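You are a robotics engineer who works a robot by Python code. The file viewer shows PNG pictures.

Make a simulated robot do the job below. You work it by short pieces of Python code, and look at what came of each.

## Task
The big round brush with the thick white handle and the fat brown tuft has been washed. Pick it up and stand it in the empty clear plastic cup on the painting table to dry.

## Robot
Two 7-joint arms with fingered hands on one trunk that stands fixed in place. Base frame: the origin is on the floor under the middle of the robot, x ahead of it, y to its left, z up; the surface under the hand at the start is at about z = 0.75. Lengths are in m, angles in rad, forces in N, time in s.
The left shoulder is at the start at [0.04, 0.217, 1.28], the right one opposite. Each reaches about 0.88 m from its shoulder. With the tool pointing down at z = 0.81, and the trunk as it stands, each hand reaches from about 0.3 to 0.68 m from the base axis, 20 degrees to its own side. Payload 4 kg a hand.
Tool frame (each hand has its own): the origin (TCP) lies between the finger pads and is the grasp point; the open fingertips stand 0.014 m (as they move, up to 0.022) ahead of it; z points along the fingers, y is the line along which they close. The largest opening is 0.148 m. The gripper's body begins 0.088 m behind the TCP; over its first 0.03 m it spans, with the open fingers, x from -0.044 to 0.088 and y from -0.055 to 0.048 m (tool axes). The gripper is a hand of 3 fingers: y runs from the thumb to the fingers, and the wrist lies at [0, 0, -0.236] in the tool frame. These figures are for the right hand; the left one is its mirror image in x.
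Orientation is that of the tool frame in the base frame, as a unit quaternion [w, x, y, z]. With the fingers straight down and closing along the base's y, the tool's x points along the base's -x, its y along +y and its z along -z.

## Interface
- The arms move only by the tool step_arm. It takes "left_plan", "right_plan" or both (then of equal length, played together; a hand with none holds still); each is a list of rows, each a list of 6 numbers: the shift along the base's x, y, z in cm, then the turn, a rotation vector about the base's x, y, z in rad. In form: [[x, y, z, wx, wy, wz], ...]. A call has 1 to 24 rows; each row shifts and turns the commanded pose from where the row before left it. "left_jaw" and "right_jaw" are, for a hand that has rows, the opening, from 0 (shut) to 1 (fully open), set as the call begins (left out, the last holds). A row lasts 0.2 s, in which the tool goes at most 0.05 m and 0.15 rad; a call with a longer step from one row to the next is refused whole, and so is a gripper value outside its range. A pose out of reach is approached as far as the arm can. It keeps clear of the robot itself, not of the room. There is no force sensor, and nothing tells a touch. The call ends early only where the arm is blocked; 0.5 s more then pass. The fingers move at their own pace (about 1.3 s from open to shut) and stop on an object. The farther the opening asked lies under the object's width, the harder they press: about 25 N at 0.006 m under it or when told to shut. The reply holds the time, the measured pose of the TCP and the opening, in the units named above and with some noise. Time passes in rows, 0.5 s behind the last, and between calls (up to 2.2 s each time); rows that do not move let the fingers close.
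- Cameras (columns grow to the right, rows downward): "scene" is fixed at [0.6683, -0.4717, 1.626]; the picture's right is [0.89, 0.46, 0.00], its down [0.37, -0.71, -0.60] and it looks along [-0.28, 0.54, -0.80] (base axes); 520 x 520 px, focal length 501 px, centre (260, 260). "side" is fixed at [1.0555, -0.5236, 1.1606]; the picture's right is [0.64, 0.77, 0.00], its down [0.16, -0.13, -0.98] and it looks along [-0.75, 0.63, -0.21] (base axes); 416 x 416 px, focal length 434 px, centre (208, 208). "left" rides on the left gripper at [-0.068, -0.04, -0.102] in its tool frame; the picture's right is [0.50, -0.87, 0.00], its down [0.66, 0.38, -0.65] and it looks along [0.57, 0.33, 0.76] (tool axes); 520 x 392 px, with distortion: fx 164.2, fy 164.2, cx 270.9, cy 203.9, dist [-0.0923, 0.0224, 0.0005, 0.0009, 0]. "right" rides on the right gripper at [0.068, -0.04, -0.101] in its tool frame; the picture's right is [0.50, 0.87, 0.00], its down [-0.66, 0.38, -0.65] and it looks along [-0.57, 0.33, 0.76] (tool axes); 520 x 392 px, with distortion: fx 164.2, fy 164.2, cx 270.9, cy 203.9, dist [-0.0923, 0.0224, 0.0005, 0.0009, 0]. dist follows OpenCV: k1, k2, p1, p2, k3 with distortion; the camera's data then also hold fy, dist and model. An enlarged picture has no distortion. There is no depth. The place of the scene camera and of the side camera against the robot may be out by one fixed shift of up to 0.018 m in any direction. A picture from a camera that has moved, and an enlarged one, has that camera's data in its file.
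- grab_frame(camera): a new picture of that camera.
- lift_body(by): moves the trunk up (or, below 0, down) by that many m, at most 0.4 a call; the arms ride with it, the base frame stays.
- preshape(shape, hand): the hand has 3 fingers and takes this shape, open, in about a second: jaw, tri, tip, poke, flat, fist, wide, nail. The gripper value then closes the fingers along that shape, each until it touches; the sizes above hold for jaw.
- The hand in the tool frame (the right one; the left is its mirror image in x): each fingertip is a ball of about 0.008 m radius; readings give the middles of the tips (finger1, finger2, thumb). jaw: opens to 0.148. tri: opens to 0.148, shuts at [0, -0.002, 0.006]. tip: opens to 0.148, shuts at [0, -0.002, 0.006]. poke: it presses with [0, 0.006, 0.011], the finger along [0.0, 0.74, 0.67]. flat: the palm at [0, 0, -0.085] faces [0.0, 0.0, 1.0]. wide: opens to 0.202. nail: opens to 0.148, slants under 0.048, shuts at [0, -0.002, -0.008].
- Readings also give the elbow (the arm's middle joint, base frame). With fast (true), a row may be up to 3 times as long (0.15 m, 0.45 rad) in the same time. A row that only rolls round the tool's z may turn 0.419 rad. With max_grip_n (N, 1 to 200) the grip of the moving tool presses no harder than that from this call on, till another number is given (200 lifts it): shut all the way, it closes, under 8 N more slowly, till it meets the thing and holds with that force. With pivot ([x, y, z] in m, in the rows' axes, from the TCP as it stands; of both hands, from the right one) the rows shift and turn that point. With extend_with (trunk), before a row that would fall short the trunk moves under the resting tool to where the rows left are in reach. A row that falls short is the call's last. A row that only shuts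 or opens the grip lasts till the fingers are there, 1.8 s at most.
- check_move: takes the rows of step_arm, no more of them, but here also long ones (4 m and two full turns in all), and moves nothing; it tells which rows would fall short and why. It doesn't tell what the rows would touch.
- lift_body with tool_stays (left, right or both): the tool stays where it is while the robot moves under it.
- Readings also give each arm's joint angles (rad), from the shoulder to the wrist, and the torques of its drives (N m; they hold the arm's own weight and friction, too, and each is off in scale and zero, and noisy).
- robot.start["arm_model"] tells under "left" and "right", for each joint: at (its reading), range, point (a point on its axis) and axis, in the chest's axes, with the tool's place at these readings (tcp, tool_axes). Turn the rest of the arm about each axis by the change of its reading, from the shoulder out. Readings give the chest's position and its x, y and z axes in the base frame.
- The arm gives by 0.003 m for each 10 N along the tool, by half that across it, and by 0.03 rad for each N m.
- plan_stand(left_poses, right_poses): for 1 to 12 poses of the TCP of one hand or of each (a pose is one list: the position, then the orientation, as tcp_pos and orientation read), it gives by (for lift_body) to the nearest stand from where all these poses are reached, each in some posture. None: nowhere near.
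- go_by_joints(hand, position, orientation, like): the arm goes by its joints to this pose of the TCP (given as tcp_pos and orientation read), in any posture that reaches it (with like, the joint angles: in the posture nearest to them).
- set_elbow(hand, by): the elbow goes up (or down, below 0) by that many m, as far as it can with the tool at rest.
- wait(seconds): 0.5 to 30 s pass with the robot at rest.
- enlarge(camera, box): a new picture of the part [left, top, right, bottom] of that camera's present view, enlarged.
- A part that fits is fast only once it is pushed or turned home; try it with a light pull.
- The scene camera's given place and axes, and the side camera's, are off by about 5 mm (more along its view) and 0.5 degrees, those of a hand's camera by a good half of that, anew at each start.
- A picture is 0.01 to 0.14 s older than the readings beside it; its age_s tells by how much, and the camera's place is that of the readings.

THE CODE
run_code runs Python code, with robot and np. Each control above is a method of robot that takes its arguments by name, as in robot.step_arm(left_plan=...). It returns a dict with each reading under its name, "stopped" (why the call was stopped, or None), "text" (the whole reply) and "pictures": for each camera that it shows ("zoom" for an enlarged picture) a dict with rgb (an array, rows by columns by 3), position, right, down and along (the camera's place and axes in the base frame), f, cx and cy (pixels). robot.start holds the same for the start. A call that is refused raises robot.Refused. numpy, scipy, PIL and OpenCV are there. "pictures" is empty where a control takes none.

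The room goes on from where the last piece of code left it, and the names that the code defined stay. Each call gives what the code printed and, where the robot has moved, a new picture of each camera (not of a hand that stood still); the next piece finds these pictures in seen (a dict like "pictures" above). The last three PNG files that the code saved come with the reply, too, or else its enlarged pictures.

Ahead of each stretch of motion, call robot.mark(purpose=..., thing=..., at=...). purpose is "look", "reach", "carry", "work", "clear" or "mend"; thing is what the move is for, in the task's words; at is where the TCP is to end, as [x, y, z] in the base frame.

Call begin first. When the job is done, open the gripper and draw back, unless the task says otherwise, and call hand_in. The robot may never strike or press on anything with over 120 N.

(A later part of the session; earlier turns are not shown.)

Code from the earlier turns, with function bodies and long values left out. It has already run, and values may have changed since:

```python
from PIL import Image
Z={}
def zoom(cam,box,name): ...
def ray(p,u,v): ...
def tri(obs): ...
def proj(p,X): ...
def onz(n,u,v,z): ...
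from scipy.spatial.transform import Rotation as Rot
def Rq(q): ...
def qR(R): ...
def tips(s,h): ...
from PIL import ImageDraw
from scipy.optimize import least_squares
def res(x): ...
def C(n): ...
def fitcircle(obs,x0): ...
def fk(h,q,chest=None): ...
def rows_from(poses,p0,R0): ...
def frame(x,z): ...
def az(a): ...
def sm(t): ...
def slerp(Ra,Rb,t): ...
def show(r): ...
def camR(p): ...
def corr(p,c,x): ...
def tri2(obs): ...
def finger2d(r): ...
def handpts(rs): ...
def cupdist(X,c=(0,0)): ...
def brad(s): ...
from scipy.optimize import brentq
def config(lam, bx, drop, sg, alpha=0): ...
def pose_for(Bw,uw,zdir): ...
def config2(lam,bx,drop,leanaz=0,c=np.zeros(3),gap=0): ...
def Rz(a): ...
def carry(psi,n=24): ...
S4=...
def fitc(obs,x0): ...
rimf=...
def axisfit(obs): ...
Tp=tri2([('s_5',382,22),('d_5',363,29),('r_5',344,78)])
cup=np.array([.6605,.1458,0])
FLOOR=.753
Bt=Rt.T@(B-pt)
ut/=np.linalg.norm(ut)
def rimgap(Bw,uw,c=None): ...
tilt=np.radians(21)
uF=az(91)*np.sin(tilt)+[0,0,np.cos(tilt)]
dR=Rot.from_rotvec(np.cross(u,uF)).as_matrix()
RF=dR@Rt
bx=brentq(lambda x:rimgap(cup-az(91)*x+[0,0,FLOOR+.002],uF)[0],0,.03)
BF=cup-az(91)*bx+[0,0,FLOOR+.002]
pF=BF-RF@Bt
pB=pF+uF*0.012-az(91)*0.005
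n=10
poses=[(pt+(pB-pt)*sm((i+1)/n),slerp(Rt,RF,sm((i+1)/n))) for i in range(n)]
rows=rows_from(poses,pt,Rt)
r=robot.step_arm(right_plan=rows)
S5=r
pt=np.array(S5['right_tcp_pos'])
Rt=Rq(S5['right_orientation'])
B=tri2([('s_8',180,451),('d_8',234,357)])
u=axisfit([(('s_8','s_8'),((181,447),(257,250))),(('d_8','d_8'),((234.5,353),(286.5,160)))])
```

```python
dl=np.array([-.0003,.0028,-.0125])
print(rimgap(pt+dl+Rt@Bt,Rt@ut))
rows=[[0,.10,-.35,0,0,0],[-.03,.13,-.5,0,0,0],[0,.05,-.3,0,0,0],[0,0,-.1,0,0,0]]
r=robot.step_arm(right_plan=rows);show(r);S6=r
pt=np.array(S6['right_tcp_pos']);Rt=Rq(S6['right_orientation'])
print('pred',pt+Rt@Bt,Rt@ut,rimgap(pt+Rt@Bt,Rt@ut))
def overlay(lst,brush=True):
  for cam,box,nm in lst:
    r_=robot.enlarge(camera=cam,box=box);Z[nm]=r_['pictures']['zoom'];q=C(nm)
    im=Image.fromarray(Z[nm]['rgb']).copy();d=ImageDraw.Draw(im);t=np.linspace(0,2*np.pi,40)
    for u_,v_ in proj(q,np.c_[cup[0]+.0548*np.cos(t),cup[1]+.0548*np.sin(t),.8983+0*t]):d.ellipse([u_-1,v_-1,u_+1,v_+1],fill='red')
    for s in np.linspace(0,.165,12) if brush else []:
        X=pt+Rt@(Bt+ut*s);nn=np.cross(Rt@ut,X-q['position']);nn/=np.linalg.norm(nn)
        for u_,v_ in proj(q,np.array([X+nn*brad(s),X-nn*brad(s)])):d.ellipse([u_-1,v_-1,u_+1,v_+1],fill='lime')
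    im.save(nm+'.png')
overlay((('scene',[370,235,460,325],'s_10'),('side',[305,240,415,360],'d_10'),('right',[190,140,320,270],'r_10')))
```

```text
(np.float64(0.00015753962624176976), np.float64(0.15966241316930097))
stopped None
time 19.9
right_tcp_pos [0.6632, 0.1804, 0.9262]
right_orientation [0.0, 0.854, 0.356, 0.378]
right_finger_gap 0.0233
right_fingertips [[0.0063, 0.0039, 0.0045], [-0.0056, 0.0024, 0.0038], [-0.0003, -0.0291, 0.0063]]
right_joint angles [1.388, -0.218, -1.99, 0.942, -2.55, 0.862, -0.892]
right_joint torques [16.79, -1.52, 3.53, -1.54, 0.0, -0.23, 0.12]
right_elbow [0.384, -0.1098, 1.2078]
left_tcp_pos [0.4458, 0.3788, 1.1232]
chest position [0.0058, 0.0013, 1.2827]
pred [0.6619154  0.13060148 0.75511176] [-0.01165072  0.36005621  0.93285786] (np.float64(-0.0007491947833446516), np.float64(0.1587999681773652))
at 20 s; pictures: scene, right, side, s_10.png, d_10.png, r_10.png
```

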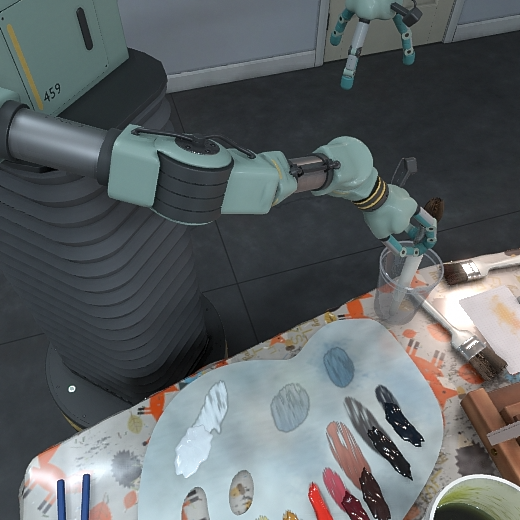

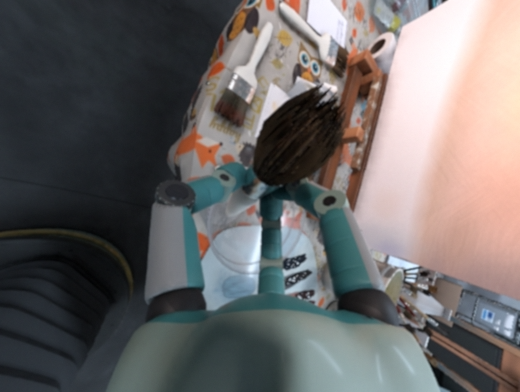

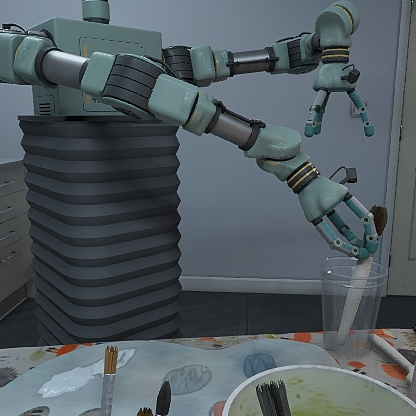

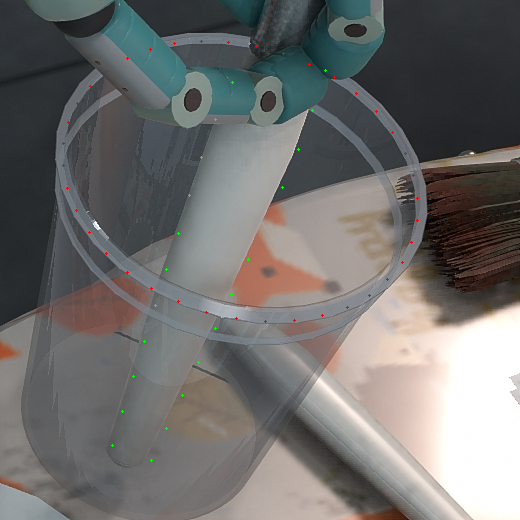

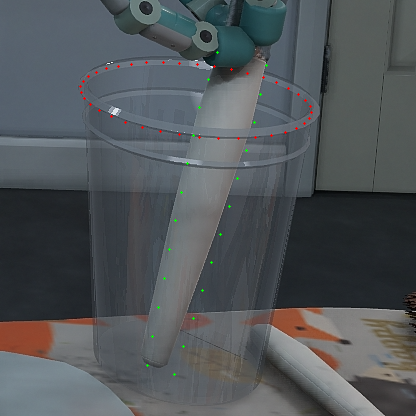

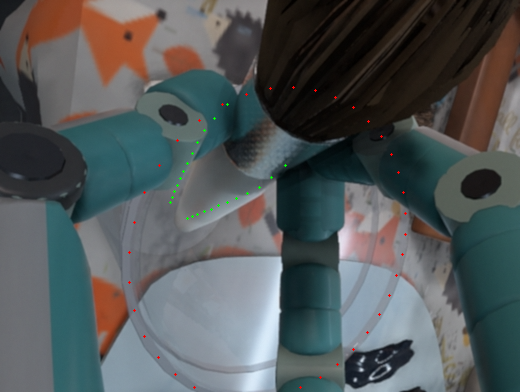

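```python
B=tri2([('s_10',127,456),('d_10',155,364)]);print(B)
u=axisfit([(('s_10','s_10'),((129,450),(259,135))),(('d_10','d_10'),((155.5,360),(234,85)))]);print(u,np.degrees(np.arccos(u[2])),rimgap(B,u))
print(tips(S6,'right'))
for rs in ([.008,.008,.029],[.036]*3,[.042]*3):
    H,rr=handpts(rs);d=cupdist(pt+H@Rt.T,cup)-rr;print([d[i*21:(i+1)*21].min().round(4) for i in range(3)])
zoom('side',[340,225,400,285],'d_11')
zoom('scene',[390,205,460,275],'s_11')
zoom('side',[315,310,385,380],'d_12')
```

```text
[0.661  0.1258 0.7596]
plane angle 27.409431605907645
[0.00219946 0.3808058  0.92465242] 22.383998344861517 (np.float64(0.0017534367078057898), np.float64(0.15672933598995817))
[[0.67138149 0.18253678 0.92810984]
 [0.66453981 0.17622409 0.92051434]
 [0.64942066 0.20363086 0.91366816]]
[np.float64(0.0229), np.float64(0.0223), np.float64(0.0058)]
[np.float64(0.0383), np.float64(0.021), np.float64(0.0064)]
[np.float64(0.0424), np.float64(0.0181), np.float64(0.0086)]
d_11 {'position': array([ 1.0555, -0.5236,  1.1606]), 'right': array([0.6412, 0.7674, 0.    ]), 'down': array([ 0.1606, -0.1342, -0.9779]), 'along': array([-0.7504,  0.627 , -0.2093]), 'f': 3011.7, 'cx': -915.2, 'cy': -117.9, 'age_s': 0.048, 'rgb': (416, 416, 3)}
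s_11 {'position': array([ 0.6683, -0.4717,  1.626 ]), 'right': array([0.8885, 0.4588, 0.    ]), 'down': array([ 0.3655, -0.7079, -0.6044]), 'along': array([-0.2773,  0.5371, -0.7967]), 'f': 3722.4, 'cx': -965.7, 'cy': 408.6, 'age_s': 0.037, 'rgb': (520, 520, 3)}
d_12 {'position': array([ 1.0555, -0.5236,  1.1606]), 'right': array([0.6412, 0.7674, 0.    ]), 'down': array([ 0.1606, -0.1342, -0.9779]), 'along': array([-0.7504,  0.627 , -0.2093]), 'f': 2581.4, 'cx': -635.9, 'cy': -606.2, 'age_s': 0.048, 'rgb': (416, 416, 3)}
at 20 s; pictures: d_11.png, s_11.png, d_12.png
```

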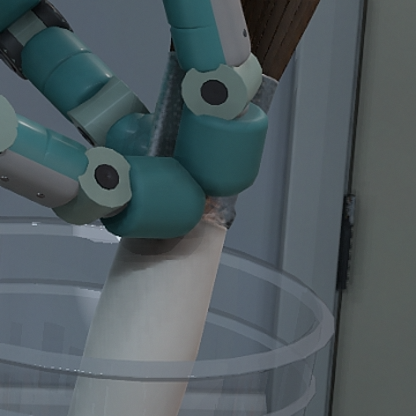

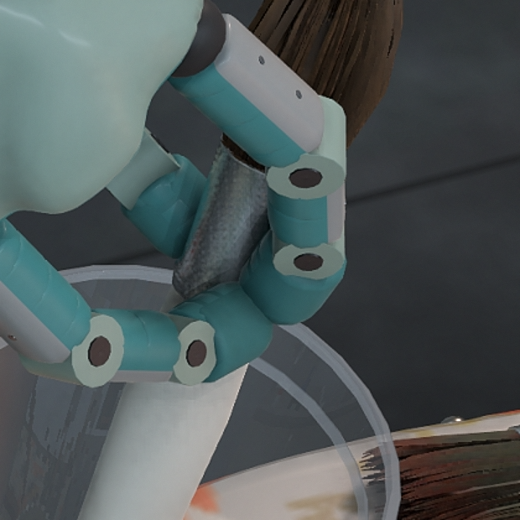

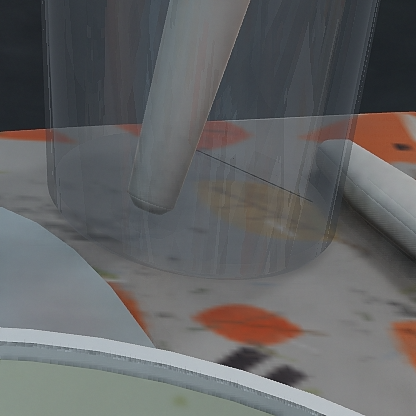

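```python
robot.mark(purpose='clear',thing='big round brush with the thick white handle',at=(pt-Rt[:,2]*.13).round(3).tolist())
r=robot.step_arm(right_plan=[[0,-.05,.15,0,0,0],[0,0,.1,0,0,0],[0]*6],right_jaw=0.45);show(r);S7=r
overlay((('scene',[355,185,475,330],'s_13'),('side',[290,195,416,365],'d_13'),('right',[150,60,390,300],'r_13')),brush=False)
```

```text
stopped None
time 21.0
right_tcp_pos [0.6627, 0.1799, 0.9282]
right_orientation [0.0, 0.856, 0.356, 0.376]
right_finger_gap 0.0723
right_fingertips [[0.0347, 0.0195, 0.0062], [-0.0337, 0.02, 0.0061], [-0.0001, -0.0491, 0.0055]]
right_joint angles [1.391, -0.216, -1.99, 0.948, -2.545, 0.864, -0.895]
right_joint torques [19.49, -0.61, 3.95, -1.93, -0.38, -0.27, 0.07]
right_elbow [0.3832, -0.1109, 1.2095]
left_tcp_pos [0.4459, 0.3789, 1.1231]
chest position [0.0062, 0.0016, 1.2826]
at 21 s; pictures: scene, right, side, s_13.png, d_13.png, r_13.png
```

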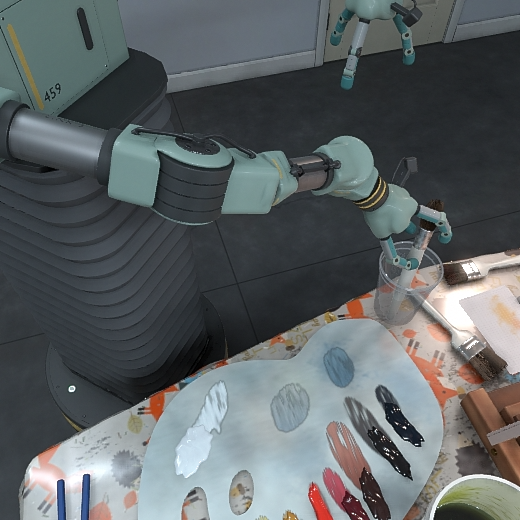

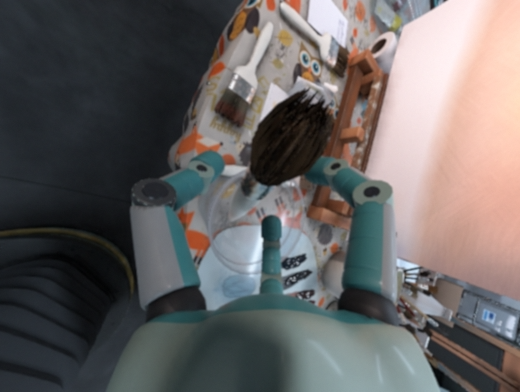

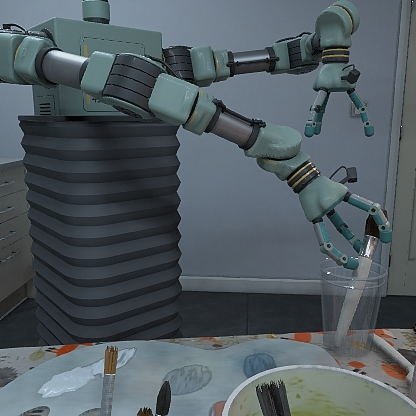

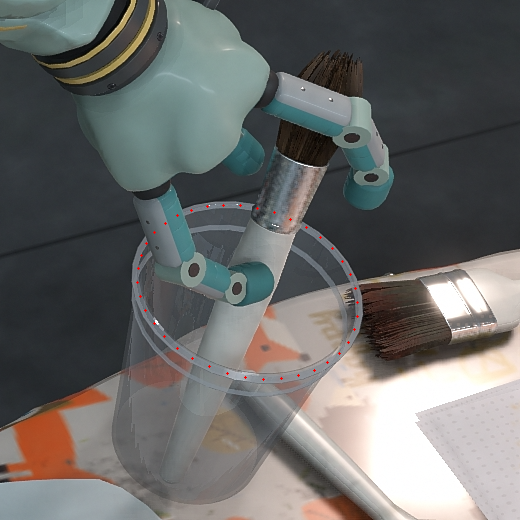

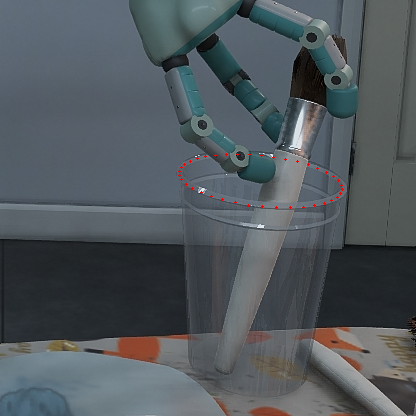

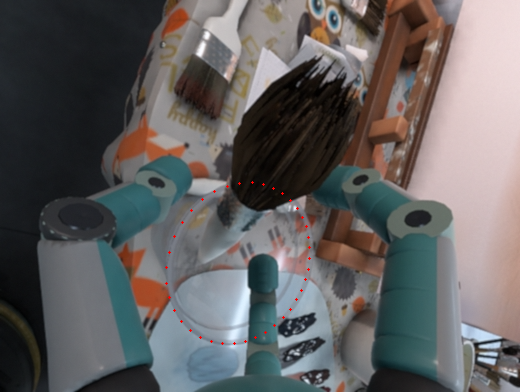

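```python
pt=np.array(S7['right_tcp_pos']);Rt=Rq(S7['right_orientation'])
B=tri2([('s_13',175,480),('d_13',224,373)]);Ft2=tri2([('s_13',301,158),('d_13',307,103)])
u=(Ft2-B)/np.linalg.norm(Ft2-B);print(B,Ft2,np.linalg.norm(Ft2-B),np.degrees(np.arccos(u[2])),rimgap(B,u))
H,rr=handpts([.04,.04,.049]);dvec=-Rt[:,2]
ok=True
for k in np.linspace(0,.1,11):
    X=pt+dvec*k+H@Rt.T;s=np.clip((X-B)@u,0,.258);db=np.linalg.norm(X-B-s[:,None]*u,axis=1)-brad(s)-rr;dc=cupdist(X,cup)-rr
    print(round(k,2),db.min().round(4),db.argmin(),dc.min().round(4));ok&=db.min()>.002 and dc.min()>.003
pE=pt+dvec*.16+[0,0,.01]
n=8;rows=rows_from([(pt+(pE-pt)*sm((i+1)/n),Rt) for i in range(n)],pt,Rt)
c=robot.check_move(right_plan=rows)['text'];print(c)
if ok and c.startswith('every'):
    robot.mark(purpose='clear',thing='big round brush with the thick white handle',at=pE.round(3).tolist())
    r=robot.step_arm(right_plan=rows);show(r)
    overlay((('scene',[355,185,475,330],'s_14'),('side',[290,195,416,365],'d_14')),brush=False)
```

```text
[0.6632 0.1132 0.7607] [0.661  0.2009 0.9437] 0.20294119838022043 25.612394678143964 (np.float64(0.004987332546677773), np.float64(0.161856910186493))
0.0 0.0123 41 0.0136
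0.01 0.0114 20 0.0178
0.02 0.0093 20 0.0229
0.03 0.0093 20 0.0253
0.04 0.0114 20 0.0297
0.05 0.0171 20 0.0356
0.06 0.0238 20 0.0426
0.07 0.0312 20 0.0491
0.08 0.0392 20 0.0557
0.09 0.0475 20 0.063
0.1 0.056 20 0.0709
every row is in reach
right fingertips at the last pose, as now bent (base frame): [[0.593, 0.145, 1.075], [0.561, 0.103, 1.032], [0.535, 0.175, 1.035]]
stopped None
time 23.4
right_tcp_pos [0.561, 0.1368, 1.053]
right_orientation [0.0, 0.856, 0.356, 0.376]
right_finger_gap 0.0667
right_fingertips [[0.0367, 0.0198, 0.0054], [-0.0359, 0.0201, 0.0061], [-0.0001, -0.042, 0.0058]]
right_joint angles [1.74, -0.007, -1.967, 1.73, -2.672, 1.272, -0.639]
right_joint torques [18.34, 1.75, 5.68, -2.03, -0.55, -0.05, 0.11]
right_elbow [0.4023, -0.1866, 1.3338]
left_tcp_pos [0.4462, 0.3789, 1.1229]
chest position [0.0063, 0.0012, 1.2826]
at 23 s; pictures: scene, right, side, s_14.png, d_14.png
```

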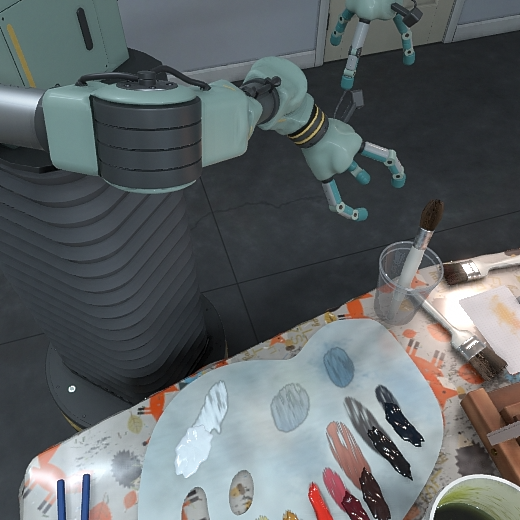

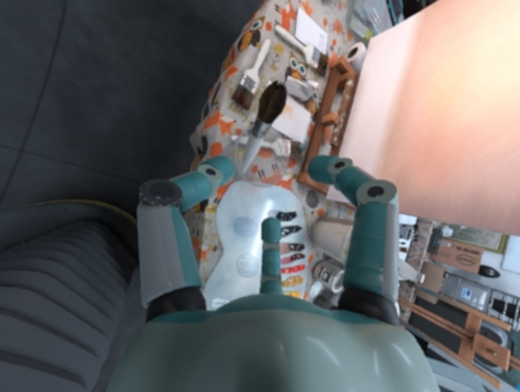

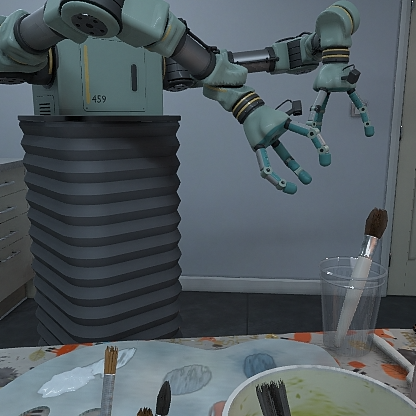

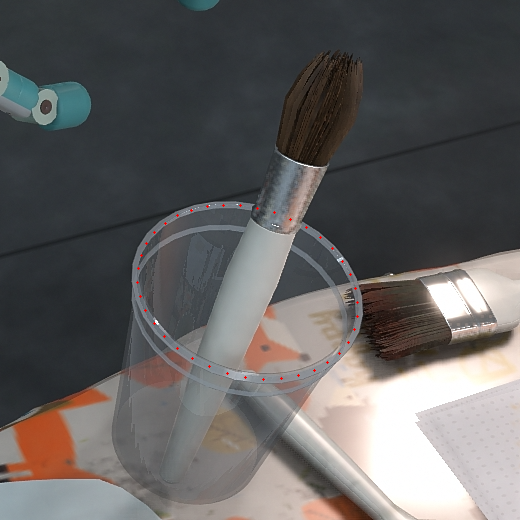

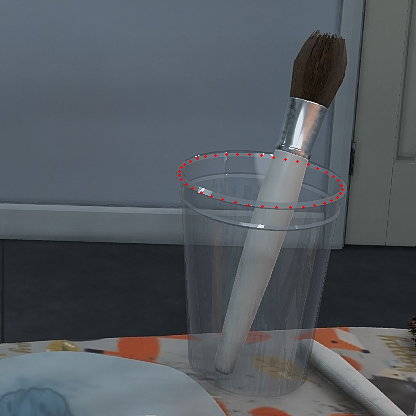

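Request:
hand_in()

```text
Handed in.
```

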